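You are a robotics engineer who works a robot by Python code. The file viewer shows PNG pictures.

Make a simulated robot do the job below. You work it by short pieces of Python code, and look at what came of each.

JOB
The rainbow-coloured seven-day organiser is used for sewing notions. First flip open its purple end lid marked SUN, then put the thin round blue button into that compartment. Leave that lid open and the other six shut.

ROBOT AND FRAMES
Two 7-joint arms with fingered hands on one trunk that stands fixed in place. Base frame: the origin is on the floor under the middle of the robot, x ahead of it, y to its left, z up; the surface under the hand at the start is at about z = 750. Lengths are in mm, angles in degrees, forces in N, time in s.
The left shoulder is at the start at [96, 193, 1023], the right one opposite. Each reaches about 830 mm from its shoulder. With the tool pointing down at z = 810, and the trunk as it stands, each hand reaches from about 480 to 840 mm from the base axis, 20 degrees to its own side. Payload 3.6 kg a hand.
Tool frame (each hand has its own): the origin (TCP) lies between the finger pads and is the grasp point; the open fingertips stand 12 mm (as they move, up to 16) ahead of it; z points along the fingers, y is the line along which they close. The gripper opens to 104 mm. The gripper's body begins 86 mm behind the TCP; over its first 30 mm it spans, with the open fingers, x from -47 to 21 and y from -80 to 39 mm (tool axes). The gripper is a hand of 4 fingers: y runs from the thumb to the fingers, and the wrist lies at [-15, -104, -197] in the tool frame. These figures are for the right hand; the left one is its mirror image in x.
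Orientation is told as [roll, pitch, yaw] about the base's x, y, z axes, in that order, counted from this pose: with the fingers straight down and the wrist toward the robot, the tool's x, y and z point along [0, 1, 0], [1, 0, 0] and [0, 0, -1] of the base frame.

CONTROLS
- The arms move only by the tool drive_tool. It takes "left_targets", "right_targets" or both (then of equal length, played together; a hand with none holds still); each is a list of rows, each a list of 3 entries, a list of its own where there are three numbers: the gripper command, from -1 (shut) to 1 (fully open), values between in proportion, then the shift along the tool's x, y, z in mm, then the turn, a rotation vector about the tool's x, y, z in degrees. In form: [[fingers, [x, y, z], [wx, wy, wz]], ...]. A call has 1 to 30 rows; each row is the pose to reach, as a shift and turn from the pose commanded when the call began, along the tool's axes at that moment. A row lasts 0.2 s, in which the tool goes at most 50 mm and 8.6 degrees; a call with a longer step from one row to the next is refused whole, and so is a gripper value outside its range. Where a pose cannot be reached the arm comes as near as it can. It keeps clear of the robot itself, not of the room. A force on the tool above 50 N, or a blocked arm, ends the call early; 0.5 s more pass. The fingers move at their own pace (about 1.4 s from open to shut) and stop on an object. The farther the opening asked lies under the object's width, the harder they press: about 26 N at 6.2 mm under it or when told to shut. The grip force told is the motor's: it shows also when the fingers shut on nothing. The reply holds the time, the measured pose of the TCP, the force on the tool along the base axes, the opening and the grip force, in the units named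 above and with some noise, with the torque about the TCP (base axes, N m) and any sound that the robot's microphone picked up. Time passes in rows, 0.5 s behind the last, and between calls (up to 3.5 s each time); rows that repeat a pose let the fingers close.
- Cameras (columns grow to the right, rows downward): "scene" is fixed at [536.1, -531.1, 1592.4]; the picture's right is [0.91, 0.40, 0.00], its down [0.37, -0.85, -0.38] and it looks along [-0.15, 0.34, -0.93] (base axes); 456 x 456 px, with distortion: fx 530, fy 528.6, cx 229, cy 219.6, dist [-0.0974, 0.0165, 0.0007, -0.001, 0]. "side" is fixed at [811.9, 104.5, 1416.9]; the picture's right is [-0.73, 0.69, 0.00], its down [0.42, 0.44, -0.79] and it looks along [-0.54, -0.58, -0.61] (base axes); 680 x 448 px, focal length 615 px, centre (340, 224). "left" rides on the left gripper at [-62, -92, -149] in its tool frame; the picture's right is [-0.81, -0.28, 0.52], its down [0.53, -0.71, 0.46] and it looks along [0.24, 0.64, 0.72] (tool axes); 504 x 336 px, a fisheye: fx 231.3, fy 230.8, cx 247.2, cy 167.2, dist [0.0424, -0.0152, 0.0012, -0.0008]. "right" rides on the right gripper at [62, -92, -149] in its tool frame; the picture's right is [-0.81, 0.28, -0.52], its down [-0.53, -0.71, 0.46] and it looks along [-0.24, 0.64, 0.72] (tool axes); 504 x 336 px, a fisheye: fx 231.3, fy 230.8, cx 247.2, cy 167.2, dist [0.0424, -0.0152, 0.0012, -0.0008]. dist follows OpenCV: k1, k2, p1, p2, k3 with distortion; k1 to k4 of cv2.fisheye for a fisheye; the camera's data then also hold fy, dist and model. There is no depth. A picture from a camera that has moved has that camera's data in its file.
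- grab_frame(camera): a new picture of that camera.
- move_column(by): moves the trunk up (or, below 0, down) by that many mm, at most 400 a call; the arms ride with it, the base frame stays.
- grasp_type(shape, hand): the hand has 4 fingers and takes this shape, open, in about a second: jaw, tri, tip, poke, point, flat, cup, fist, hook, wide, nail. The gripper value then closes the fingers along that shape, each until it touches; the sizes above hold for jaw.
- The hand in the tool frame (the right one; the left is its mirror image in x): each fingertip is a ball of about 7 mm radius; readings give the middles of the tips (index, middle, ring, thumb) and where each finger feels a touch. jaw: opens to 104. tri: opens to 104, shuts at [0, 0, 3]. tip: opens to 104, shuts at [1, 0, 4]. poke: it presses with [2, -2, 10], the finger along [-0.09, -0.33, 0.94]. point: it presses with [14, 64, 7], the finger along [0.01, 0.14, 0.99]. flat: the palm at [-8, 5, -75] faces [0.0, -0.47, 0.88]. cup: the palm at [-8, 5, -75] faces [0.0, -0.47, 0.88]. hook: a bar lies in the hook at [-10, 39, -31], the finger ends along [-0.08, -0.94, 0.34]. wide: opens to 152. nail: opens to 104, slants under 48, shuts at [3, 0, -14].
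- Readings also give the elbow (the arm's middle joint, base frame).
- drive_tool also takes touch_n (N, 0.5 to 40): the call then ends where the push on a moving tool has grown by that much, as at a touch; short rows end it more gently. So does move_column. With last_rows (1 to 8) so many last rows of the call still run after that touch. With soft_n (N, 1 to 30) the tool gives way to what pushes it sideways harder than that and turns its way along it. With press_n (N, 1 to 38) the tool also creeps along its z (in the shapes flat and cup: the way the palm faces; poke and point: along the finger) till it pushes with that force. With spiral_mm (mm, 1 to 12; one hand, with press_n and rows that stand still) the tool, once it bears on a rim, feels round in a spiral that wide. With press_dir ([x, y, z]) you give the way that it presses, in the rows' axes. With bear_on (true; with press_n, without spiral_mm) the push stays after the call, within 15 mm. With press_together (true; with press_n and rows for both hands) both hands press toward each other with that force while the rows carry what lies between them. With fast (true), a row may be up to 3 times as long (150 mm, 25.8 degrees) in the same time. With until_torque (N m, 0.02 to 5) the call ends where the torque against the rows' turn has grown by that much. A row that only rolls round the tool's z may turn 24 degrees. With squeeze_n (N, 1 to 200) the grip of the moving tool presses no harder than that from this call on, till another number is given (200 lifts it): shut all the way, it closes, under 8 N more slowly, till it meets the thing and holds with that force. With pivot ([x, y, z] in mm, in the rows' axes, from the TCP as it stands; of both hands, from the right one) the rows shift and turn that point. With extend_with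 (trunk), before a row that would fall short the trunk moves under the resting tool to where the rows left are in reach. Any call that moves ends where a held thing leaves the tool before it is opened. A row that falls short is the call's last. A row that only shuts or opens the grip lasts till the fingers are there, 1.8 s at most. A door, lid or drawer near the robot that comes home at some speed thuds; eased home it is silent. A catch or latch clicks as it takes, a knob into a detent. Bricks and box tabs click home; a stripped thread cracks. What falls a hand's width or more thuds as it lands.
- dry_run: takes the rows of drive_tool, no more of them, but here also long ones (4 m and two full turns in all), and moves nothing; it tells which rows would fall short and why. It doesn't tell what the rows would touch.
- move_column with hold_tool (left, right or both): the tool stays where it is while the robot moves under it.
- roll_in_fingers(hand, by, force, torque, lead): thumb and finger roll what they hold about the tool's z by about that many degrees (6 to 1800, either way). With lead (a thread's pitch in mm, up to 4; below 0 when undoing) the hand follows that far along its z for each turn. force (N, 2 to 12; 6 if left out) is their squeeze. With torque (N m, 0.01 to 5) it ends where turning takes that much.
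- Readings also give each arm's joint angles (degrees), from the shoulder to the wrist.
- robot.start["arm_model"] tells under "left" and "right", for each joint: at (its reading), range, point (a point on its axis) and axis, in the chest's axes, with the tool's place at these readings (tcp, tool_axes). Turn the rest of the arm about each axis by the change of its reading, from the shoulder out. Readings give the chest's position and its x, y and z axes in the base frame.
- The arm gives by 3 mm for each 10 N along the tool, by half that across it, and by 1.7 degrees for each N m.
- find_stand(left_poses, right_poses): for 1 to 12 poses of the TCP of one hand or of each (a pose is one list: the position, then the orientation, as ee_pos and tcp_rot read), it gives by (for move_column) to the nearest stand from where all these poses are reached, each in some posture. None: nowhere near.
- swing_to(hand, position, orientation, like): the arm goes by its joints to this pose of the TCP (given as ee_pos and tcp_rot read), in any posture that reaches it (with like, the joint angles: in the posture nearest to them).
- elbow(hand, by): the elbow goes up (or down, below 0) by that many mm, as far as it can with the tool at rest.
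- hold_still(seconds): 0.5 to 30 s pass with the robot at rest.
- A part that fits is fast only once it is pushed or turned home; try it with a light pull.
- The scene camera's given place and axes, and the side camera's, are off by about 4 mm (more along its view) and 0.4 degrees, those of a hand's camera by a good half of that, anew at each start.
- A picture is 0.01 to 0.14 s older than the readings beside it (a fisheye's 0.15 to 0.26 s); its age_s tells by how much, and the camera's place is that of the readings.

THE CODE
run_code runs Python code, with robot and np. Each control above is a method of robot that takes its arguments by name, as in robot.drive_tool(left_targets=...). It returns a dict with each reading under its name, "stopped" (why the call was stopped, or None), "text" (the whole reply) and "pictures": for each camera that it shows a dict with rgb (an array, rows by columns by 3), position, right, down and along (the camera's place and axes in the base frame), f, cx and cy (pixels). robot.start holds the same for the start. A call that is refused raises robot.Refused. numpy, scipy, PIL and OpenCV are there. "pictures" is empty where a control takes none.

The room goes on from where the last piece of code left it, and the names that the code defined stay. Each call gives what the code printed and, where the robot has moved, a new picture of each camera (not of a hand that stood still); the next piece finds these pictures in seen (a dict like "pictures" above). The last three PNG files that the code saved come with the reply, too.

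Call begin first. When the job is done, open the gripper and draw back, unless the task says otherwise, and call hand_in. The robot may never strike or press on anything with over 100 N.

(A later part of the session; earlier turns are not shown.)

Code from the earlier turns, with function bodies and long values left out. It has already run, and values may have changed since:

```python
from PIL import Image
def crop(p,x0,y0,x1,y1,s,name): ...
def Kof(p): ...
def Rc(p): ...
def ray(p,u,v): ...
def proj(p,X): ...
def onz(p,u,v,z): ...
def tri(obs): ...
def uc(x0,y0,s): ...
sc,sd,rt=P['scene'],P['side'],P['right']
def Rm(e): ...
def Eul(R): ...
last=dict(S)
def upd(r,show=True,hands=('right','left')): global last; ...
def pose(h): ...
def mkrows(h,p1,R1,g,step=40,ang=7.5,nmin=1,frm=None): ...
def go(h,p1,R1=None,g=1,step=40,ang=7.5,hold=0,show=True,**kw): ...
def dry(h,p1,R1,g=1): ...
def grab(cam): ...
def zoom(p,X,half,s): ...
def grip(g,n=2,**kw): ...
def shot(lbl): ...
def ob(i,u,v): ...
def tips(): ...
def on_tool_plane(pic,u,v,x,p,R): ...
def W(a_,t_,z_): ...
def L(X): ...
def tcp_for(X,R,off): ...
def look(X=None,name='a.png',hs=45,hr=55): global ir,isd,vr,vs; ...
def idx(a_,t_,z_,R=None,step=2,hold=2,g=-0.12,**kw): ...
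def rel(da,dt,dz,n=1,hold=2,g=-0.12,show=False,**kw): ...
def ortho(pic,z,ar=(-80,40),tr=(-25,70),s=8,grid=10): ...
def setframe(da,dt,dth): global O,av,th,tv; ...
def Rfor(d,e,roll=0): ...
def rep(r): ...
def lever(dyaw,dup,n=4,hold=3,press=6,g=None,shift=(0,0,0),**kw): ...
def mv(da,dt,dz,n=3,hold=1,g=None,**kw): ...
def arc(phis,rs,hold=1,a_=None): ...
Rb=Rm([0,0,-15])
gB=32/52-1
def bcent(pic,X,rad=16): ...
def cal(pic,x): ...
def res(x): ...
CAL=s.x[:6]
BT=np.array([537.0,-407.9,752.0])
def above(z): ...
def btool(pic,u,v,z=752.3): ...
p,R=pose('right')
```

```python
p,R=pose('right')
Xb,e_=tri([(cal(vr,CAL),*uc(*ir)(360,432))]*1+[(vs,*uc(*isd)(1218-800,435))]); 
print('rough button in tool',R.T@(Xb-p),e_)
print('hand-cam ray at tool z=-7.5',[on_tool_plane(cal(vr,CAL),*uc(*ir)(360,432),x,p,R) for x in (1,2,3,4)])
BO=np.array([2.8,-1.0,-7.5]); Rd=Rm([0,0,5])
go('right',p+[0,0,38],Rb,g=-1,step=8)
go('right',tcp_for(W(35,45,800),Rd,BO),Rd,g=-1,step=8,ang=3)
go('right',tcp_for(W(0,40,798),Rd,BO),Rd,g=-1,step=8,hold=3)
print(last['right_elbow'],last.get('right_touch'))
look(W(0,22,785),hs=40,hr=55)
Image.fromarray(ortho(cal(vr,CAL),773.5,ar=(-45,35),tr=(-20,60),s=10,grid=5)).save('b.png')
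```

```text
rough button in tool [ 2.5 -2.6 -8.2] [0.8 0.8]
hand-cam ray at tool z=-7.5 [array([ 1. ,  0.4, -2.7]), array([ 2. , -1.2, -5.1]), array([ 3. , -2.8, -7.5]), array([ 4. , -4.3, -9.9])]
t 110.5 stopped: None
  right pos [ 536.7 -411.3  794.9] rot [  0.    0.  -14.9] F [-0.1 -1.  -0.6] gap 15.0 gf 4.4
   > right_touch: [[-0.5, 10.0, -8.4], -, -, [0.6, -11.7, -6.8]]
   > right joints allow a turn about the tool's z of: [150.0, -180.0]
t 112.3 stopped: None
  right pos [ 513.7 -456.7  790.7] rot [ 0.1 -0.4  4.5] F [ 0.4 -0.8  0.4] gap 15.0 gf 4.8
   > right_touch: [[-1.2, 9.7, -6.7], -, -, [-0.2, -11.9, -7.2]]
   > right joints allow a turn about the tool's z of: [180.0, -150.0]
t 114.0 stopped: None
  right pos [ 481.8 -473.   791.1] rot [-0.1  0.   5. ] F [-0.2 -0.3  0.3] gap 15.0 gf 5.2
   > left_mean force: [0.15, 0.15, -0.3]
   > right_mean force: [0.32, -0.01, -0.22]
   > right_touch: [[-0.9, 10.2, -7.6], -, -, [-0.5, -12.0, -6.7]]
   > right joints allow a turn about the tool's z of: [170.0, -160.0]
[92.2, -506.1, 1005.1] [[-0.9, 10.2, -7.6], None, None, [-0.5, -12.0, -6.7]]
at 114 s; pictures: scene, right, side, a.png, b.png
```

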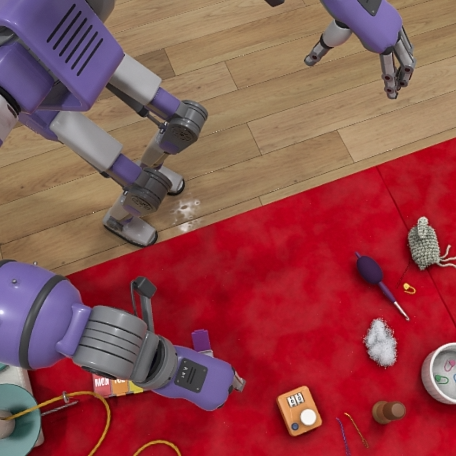

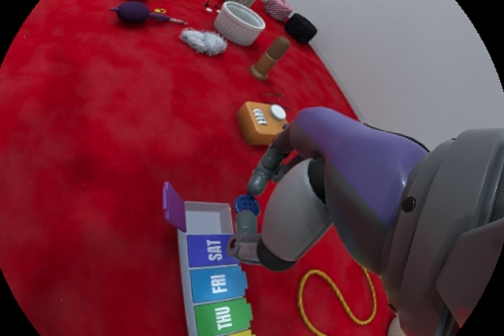

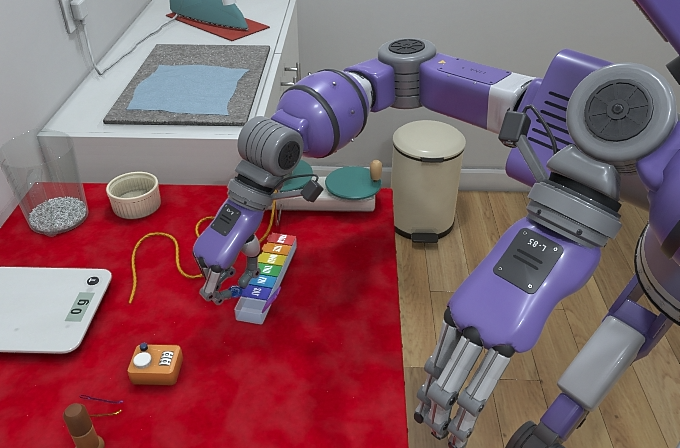

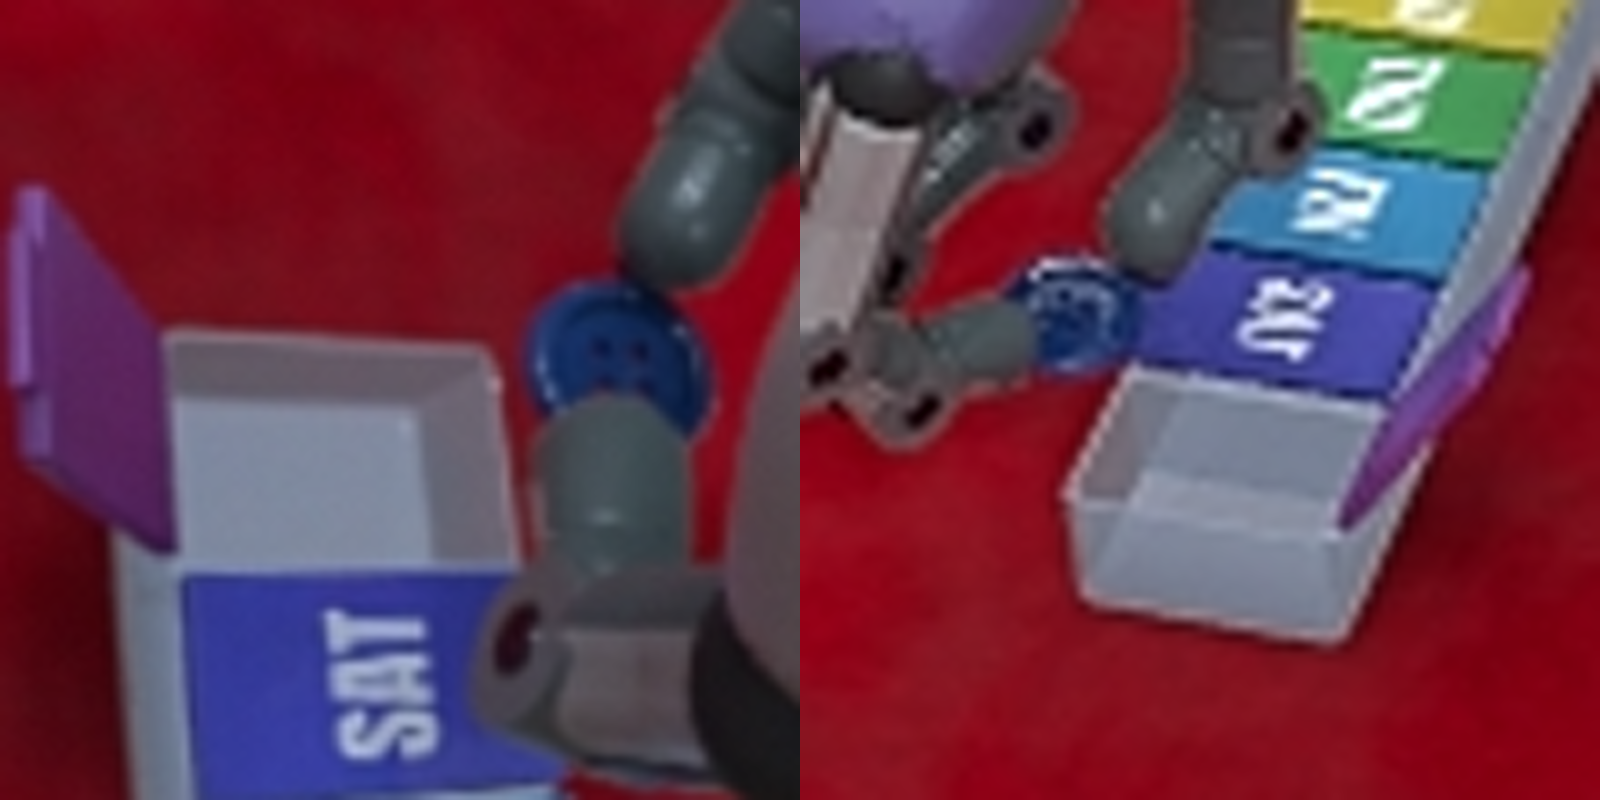

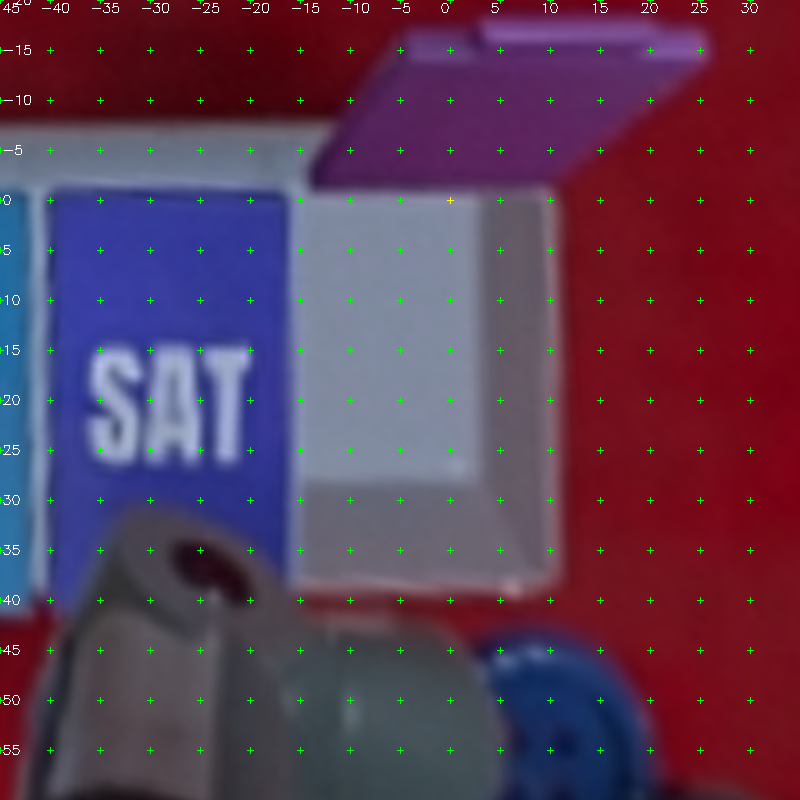

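```python
BO=np.array([3.0,-2.0,-7.5])
def bpos():
    p,R=pose('right'); return L(p+R@BO)
go('right',tcp_for(W(-2.4,20,790),Rd,BO),Rd,g=-1,step=4,hold=2,touch_n=2); print(bpos())
go('right',tcp_for(W(-2.4,20,782),Rd,BO),Rd,g=-1,step=2,hold=3,touch_n=1.5); print(bpos(),last['right_elbow'])
look(W(0,22,780),hs=40,hr=55)
```

```text
t 115.8 stopped: None
  right pos [ 469.6 -455.   782.4] rot [0.2 0.2 5. ] F [-0.5  0.8  0.1] gap 15.0 gf 4.7
   > left_mean force: [-0.23, -0.37, -0.29]
   > right_mean force: [0.46, -0.16, -0.07]
   > right_touch: [[-1.5, 9.7, -7.2], -, -, [-0.1, -12.3, -6.7]]
   > right joints allow a turn about the tool's z of: [160.0, -170.0]
[ -1.2  18.8 789.9]
t 117.6 stopped: None
  right pos [ 469.4 -456.4  775.9] rot [-0.2  0.2  5. ] F [-0.5  0.2 -2.1] gap 15.0 gf 5.1
   > left_mean force: [0.13, 0.01, 0.23]
   > right_mean force: [-0.03, -0.03, -0.38]
   > right_touch: [[-1.4, 9.7, -7.2], -, -, [-0.4, -11.7, -6.9]]
   > right joints allow a turn about the tool's z of: [160.0, -170.0]
[ -2.1  19.8 783.4] [76.8, -506.5, 1001.2]
at 118 s; pictures: scene, right, side, a.png
```

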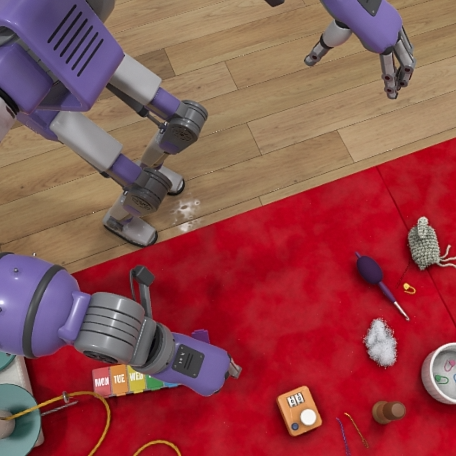

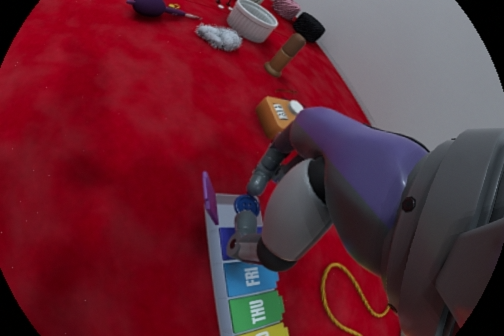

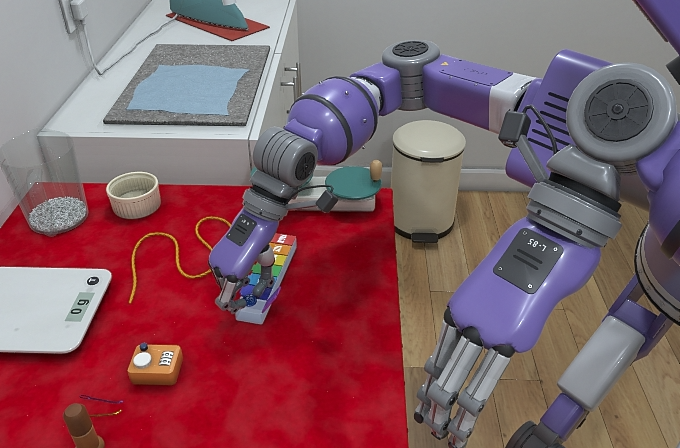

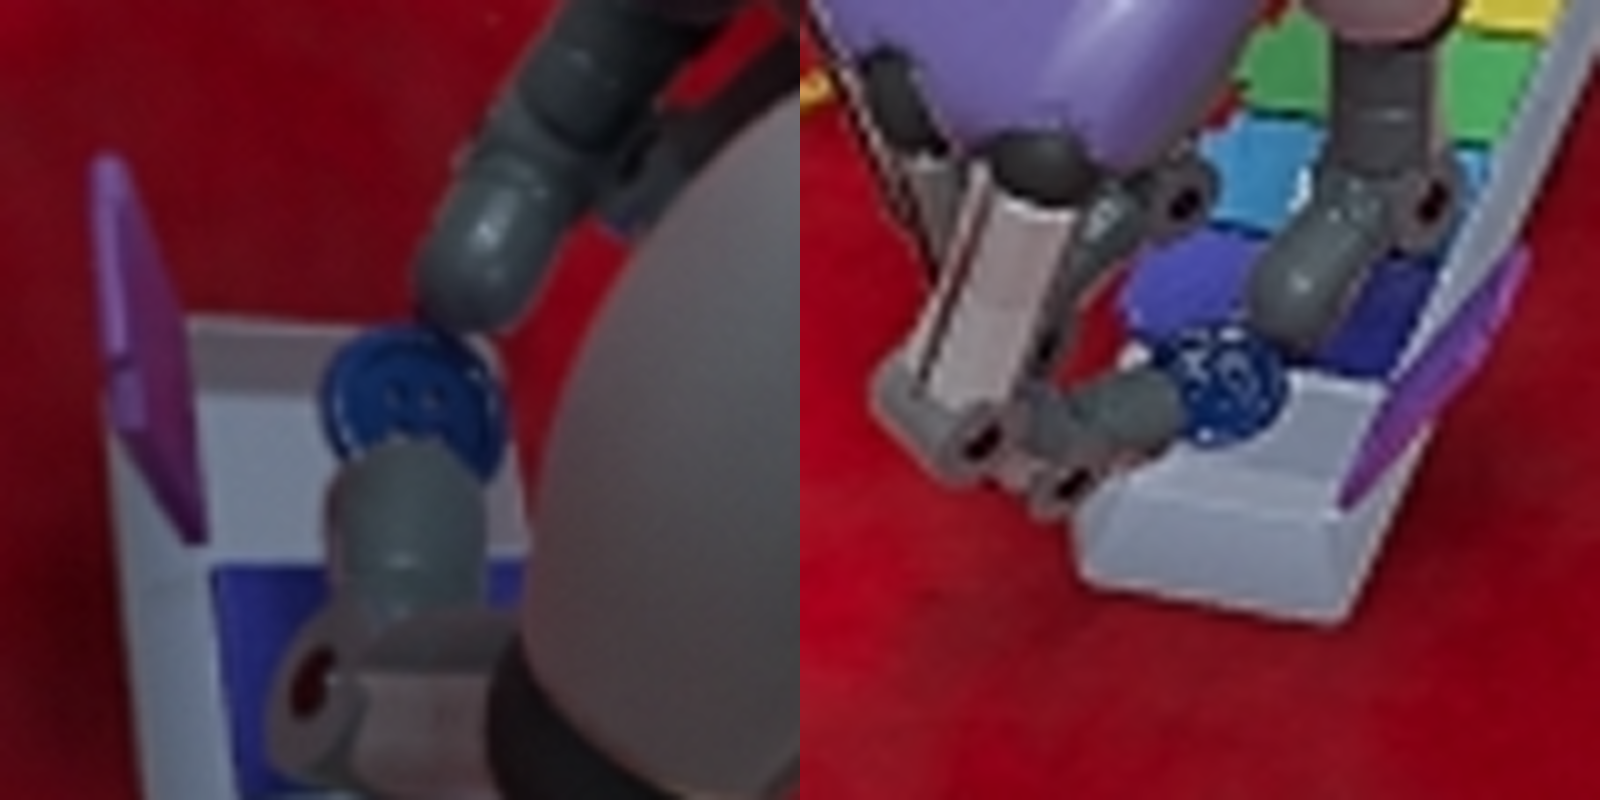

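```python
cr=cal(vr,CAL); ur=uc(*ir); us=uc(*isd)
for n,(h,s_) in dict(button=((413,412),(1222,387)),rim_back_end=((183,316),(1340,515)),sat_back=((213,568),(1388,380))).items():
    X,e_=tri([(cr,*ur(*h)),(vs,*us(s_[0]-800,s_[1]))]); print(n,L(X),e_)
mv(0,0,-4.5,n=4,hold=3,g=-1,touch_n=1.5); print(bpos())
look(W(0,22,780),hs=40,hr=55)
```

```text
button [ -2.4  19.8 782.8] [0.1 0.1]
rim_back_end [ 10.3  -1.5 774. ] [0.4 0.4]
sat_back [-16.9  -0.5 774.4] [0.3 0.3]
idx [ 10.2  28.9 782.5] thumb [-17.6  12.9 785.4] F(a,t,z) [0.04, 0.16, -0.12] touch [[-1.6, 9.4, -6.8], None, None, [-0.2, -12.0, -6.4]] 
[ -4.5  20.3 777.6]
at 119 s; pictures: scene, right, side, a.png
```

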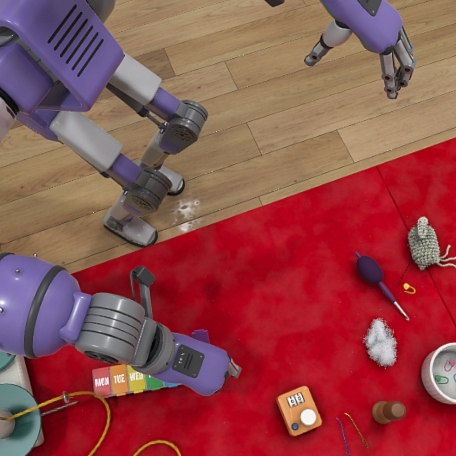

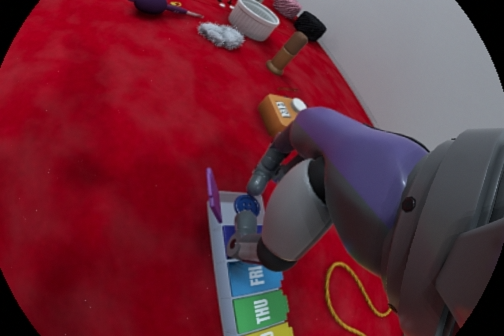

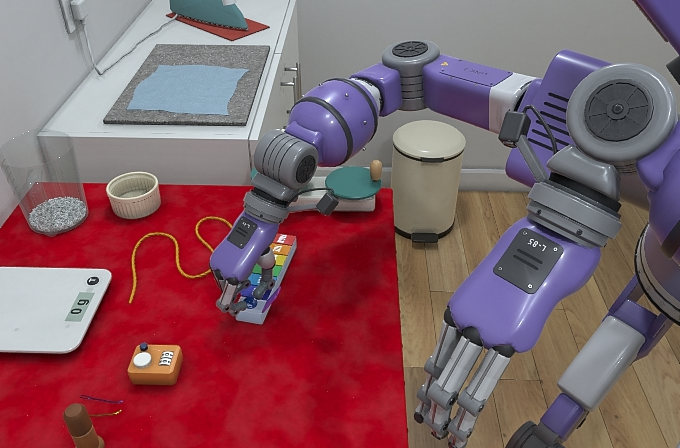

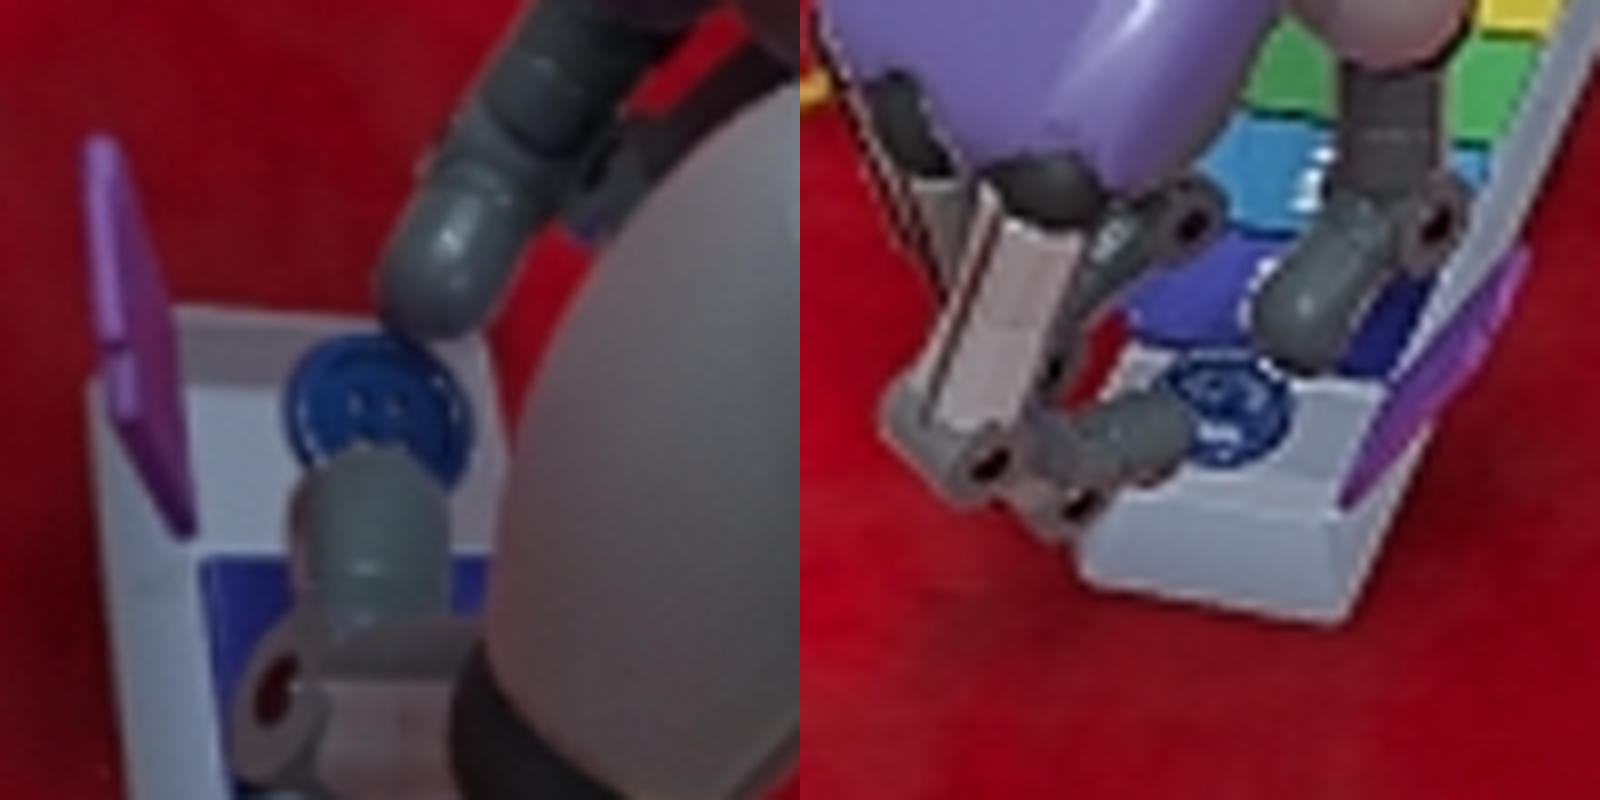

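```python
mv(1.3,0,0.3,n=2,hold=3,g=-1,touch_n=1.5); print(bpos())
b_=bpos()
if abs(b_[0]+2.7)<1.6:
    gR=28/52-1
    r=rep(upd(robot.drive_tool(right_targets=[[gR,[0,0,0],[0,0,0]]]*4),False)); print(last['right_finger_gap'])
look(W(0,22,775),hs=40,hr=55)
```

```text
idx [ 12.   28.5 782.5] thumb [-15.8  12.5 785.4] F(a,t,z) [0.06, -0.18, -0.04] touch [[-1.1, 10.3, -7.4], None, None, [-0.4, -11.7, -6.9]] 
[ -2.6  19.9 777.6]
idx [ 16.9  32.1 782.3] thumb [-20.9  10.7 786.2] F(a,t,z) [0.21, -0.02, -0.07] touch None 
27.5
at 122 s; pictures: scene, right, side, a.png
```

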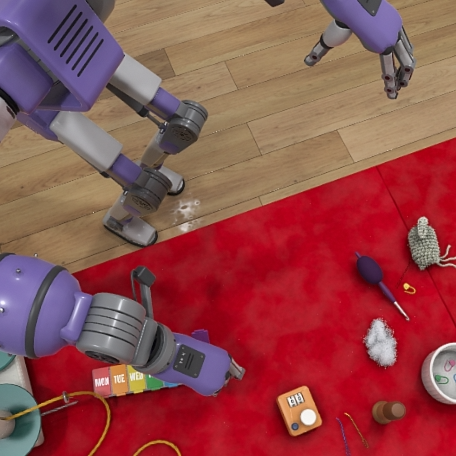

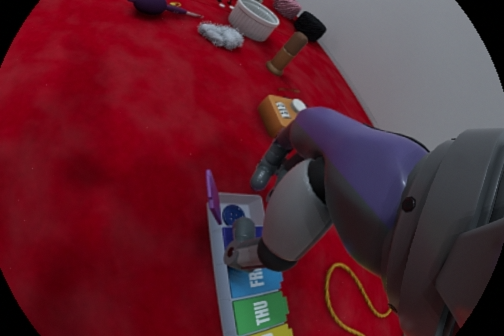

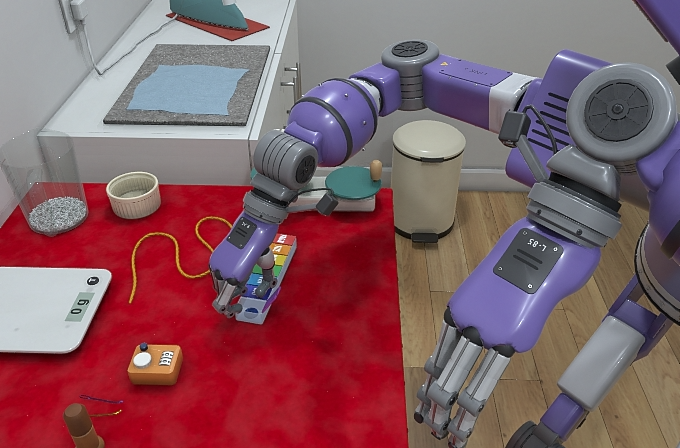

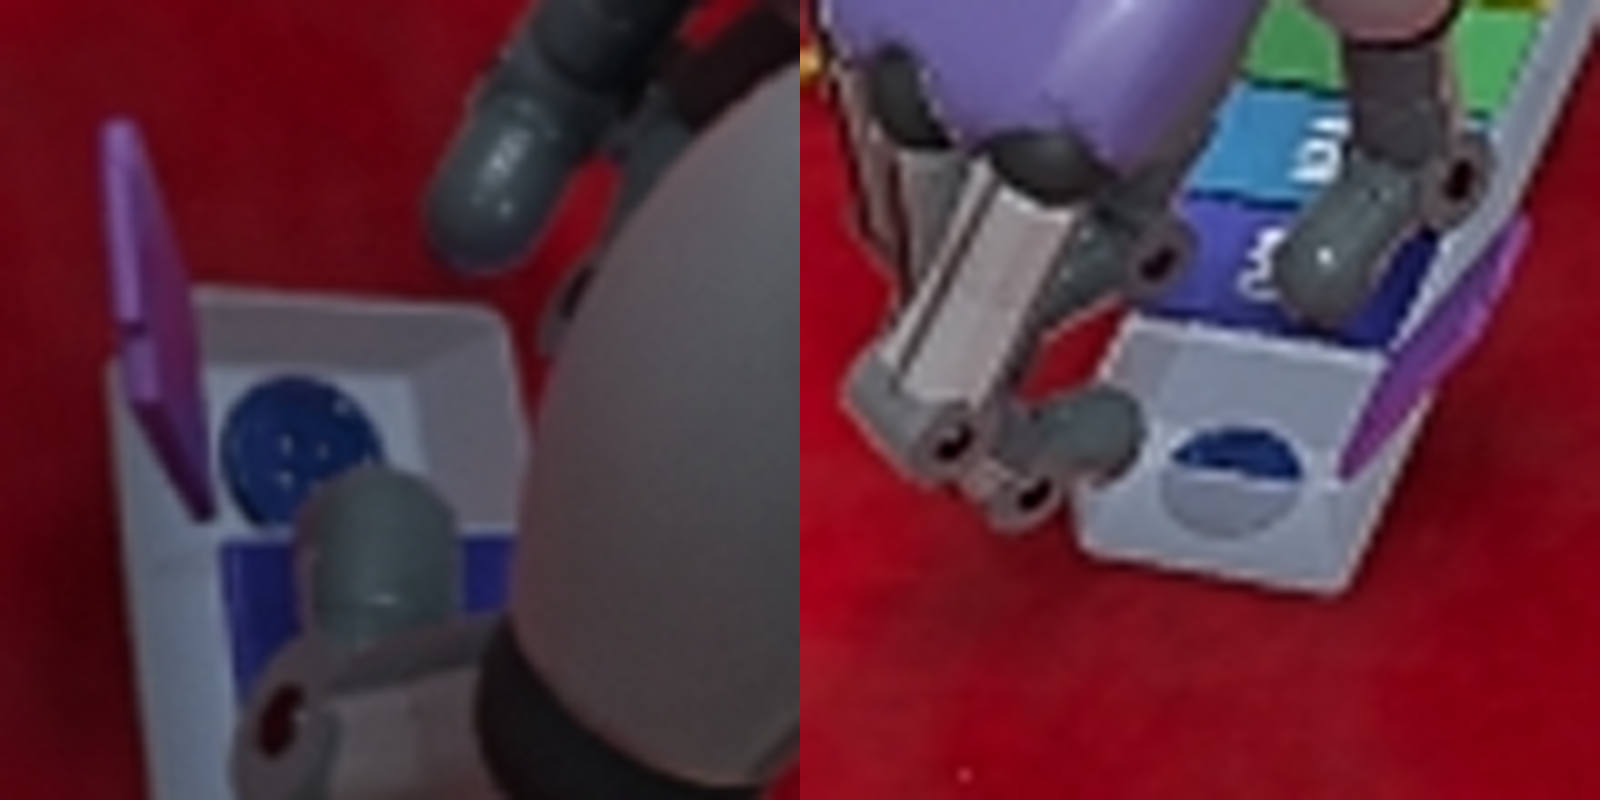

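```python
mv(0,6,20,n=3,hold=0,g=gR); mv(0,10,50,n=4,hold=0,g=gR)
go('right',W(-60,85,860),Rm([0,0,-20]),g=gR,step=20,ang=5,hold=3); fv=grab('right')
Image.fromarray(zoom(fv,W(-70,20,775),100,4)[0]).save('c.png')
go('right',[440,-340,1000],Rm([0,0,-20]),g=gR,step=25,ang=5,hold=0)
upd(robot.grasp_type(shape='jaw',hand='right'),False)
go('right',[420,-300,1050],Rm([0,0,-20]),g=1,step=25,hold=2)
upd(robot.hold_still(seconds=3),hands=('right',))
fs=grab('scene'); fd=grab('side')
Image.fromarray(np.vstack([ortho(sc,772,ar=(-195,45),tr=(-45,60),s=5,grid=0),ortho(fs,772,ar=(-195,45),tr=(-45,60),s=5,grid=0)])).save('a.png')
crop(fd,200,220,320,380,6,'b.png')
```

```text
idx [ 15.4  36.6 803.4] thumb [-22.3  15.3 807.3] F(a,t,z) [0.69, 0.94, -0.2] touch None 
idx [ 16.1  47.8 854.6] thumb [-21.7  26.4 858.3] F(a,t,z) [-0.19, -0.25, -0.2] touch None 
t 126.3 stopped: None
  right pos [ 455.4 -540.1  859.4] rot [  0.4   0.  -19.9] F [-0.5 -0.2  0.4] gap 27.5 gf 0.1
   > left_mean force: [0.19, 0.14, -0.01]
   > right_mean force: [-0.06, -0.36, -0.02]
   > right joints allow a turn about the tool's z of: [180.0, -120.0]
t 128.8 stopped: None
  right pos [ 440.2 -338.1  998.4] rot [ -0.3   0.  -20. ] F [-0.5 -0.8 -0.5] gap 27.7 gf 0.1
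   > right joints allow a turn about the tool's z of: [130.0, -200.0]
t 130.9 stopped: None
  right pos [ 419.5 -300.7 1051.7] rot [ -0.2   0.  -19.8] F [-0.4 -0.5 -0.2] gap 96.4 gf 0.2
   > left_mean force: [0.39, -0.23, -0.15]
   > right_mean force: [0.08, 0.07, 0.34]
   > right joints allow a turn about the tool's z of: [100.0, -170.0]
t 133.9 stopped: None
  right pos [ 419.5 -300.7 1051.5] rot [ -0.2   0.  -19.8] F [ 0.1  0.2 -0.4] gap 96.4 gf 0.0
   > left_mean force: [0.1, 0.05, -0.09]
   > right_mean force: [0.15, 0.06, 0.18]
at 134 s; pictures: scene, right, side, c.png, a.png, b.png
```

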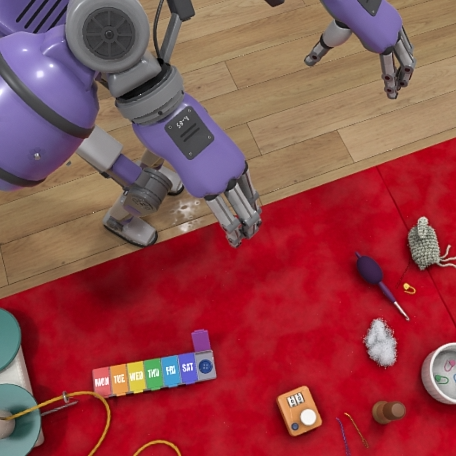

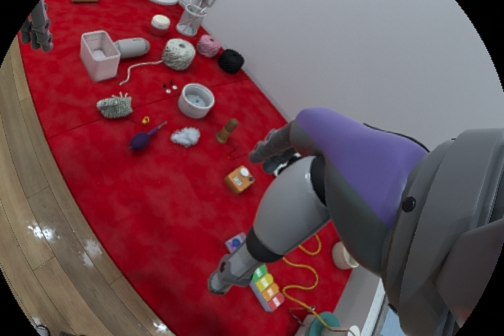

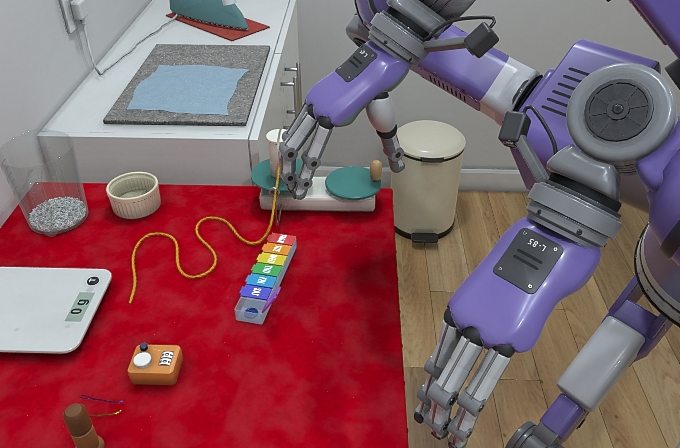

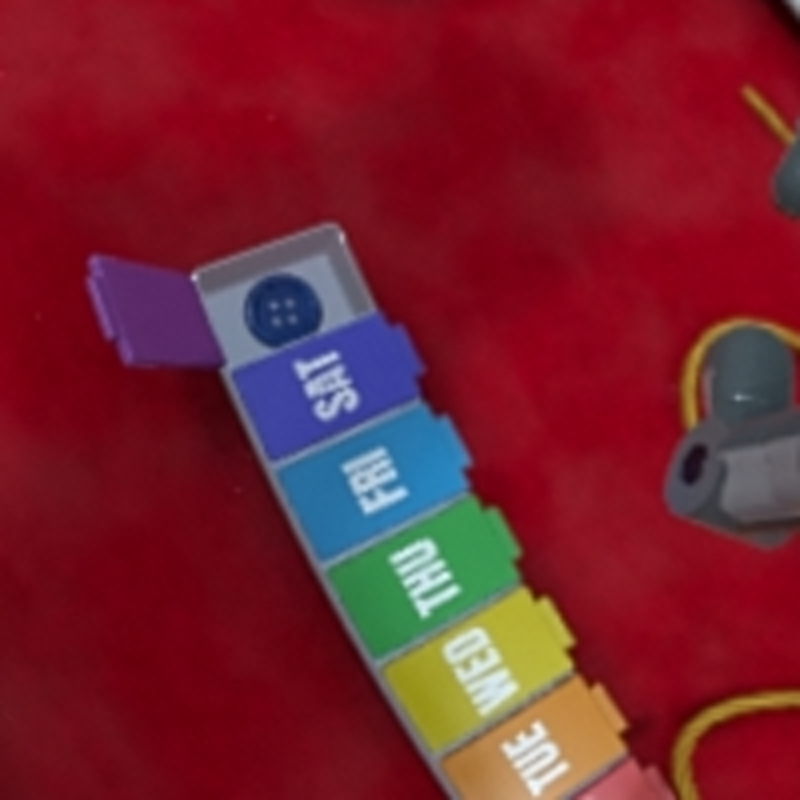

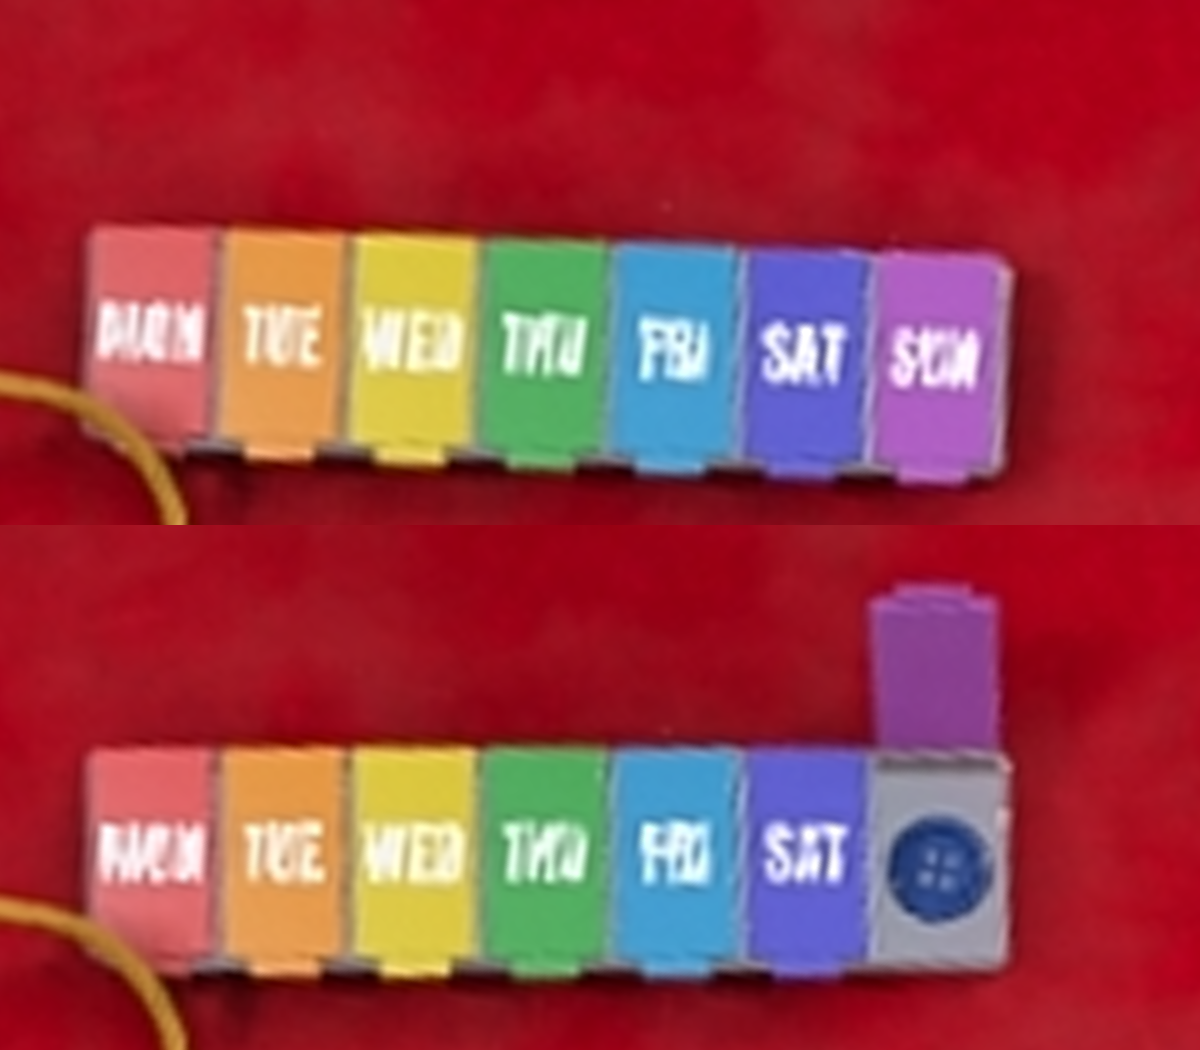

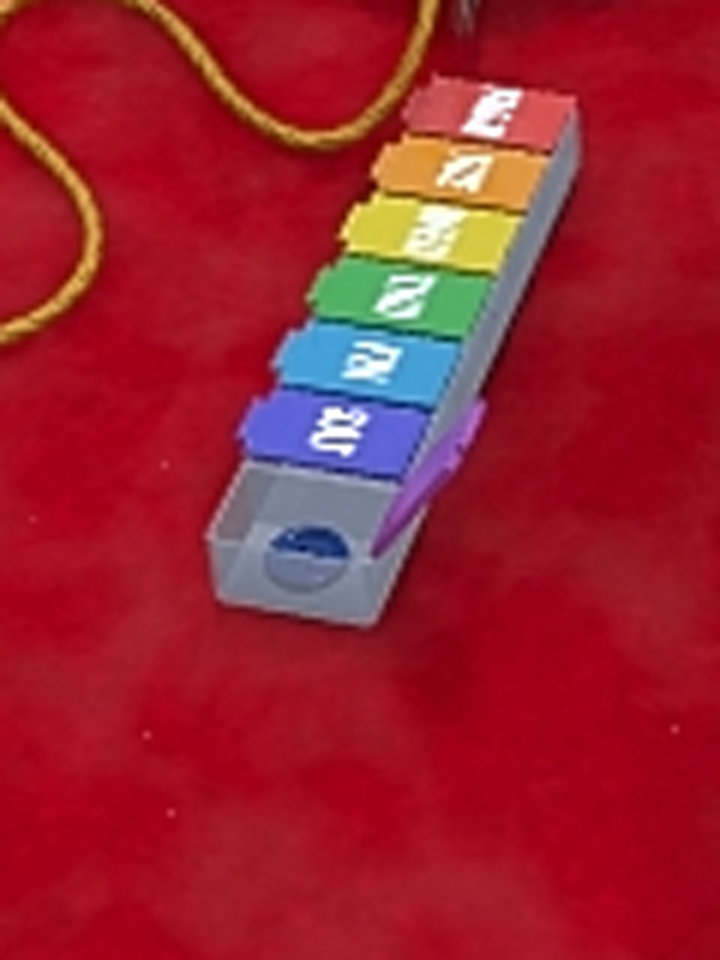

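Request:
hand_in()

```text
Handed in.
```

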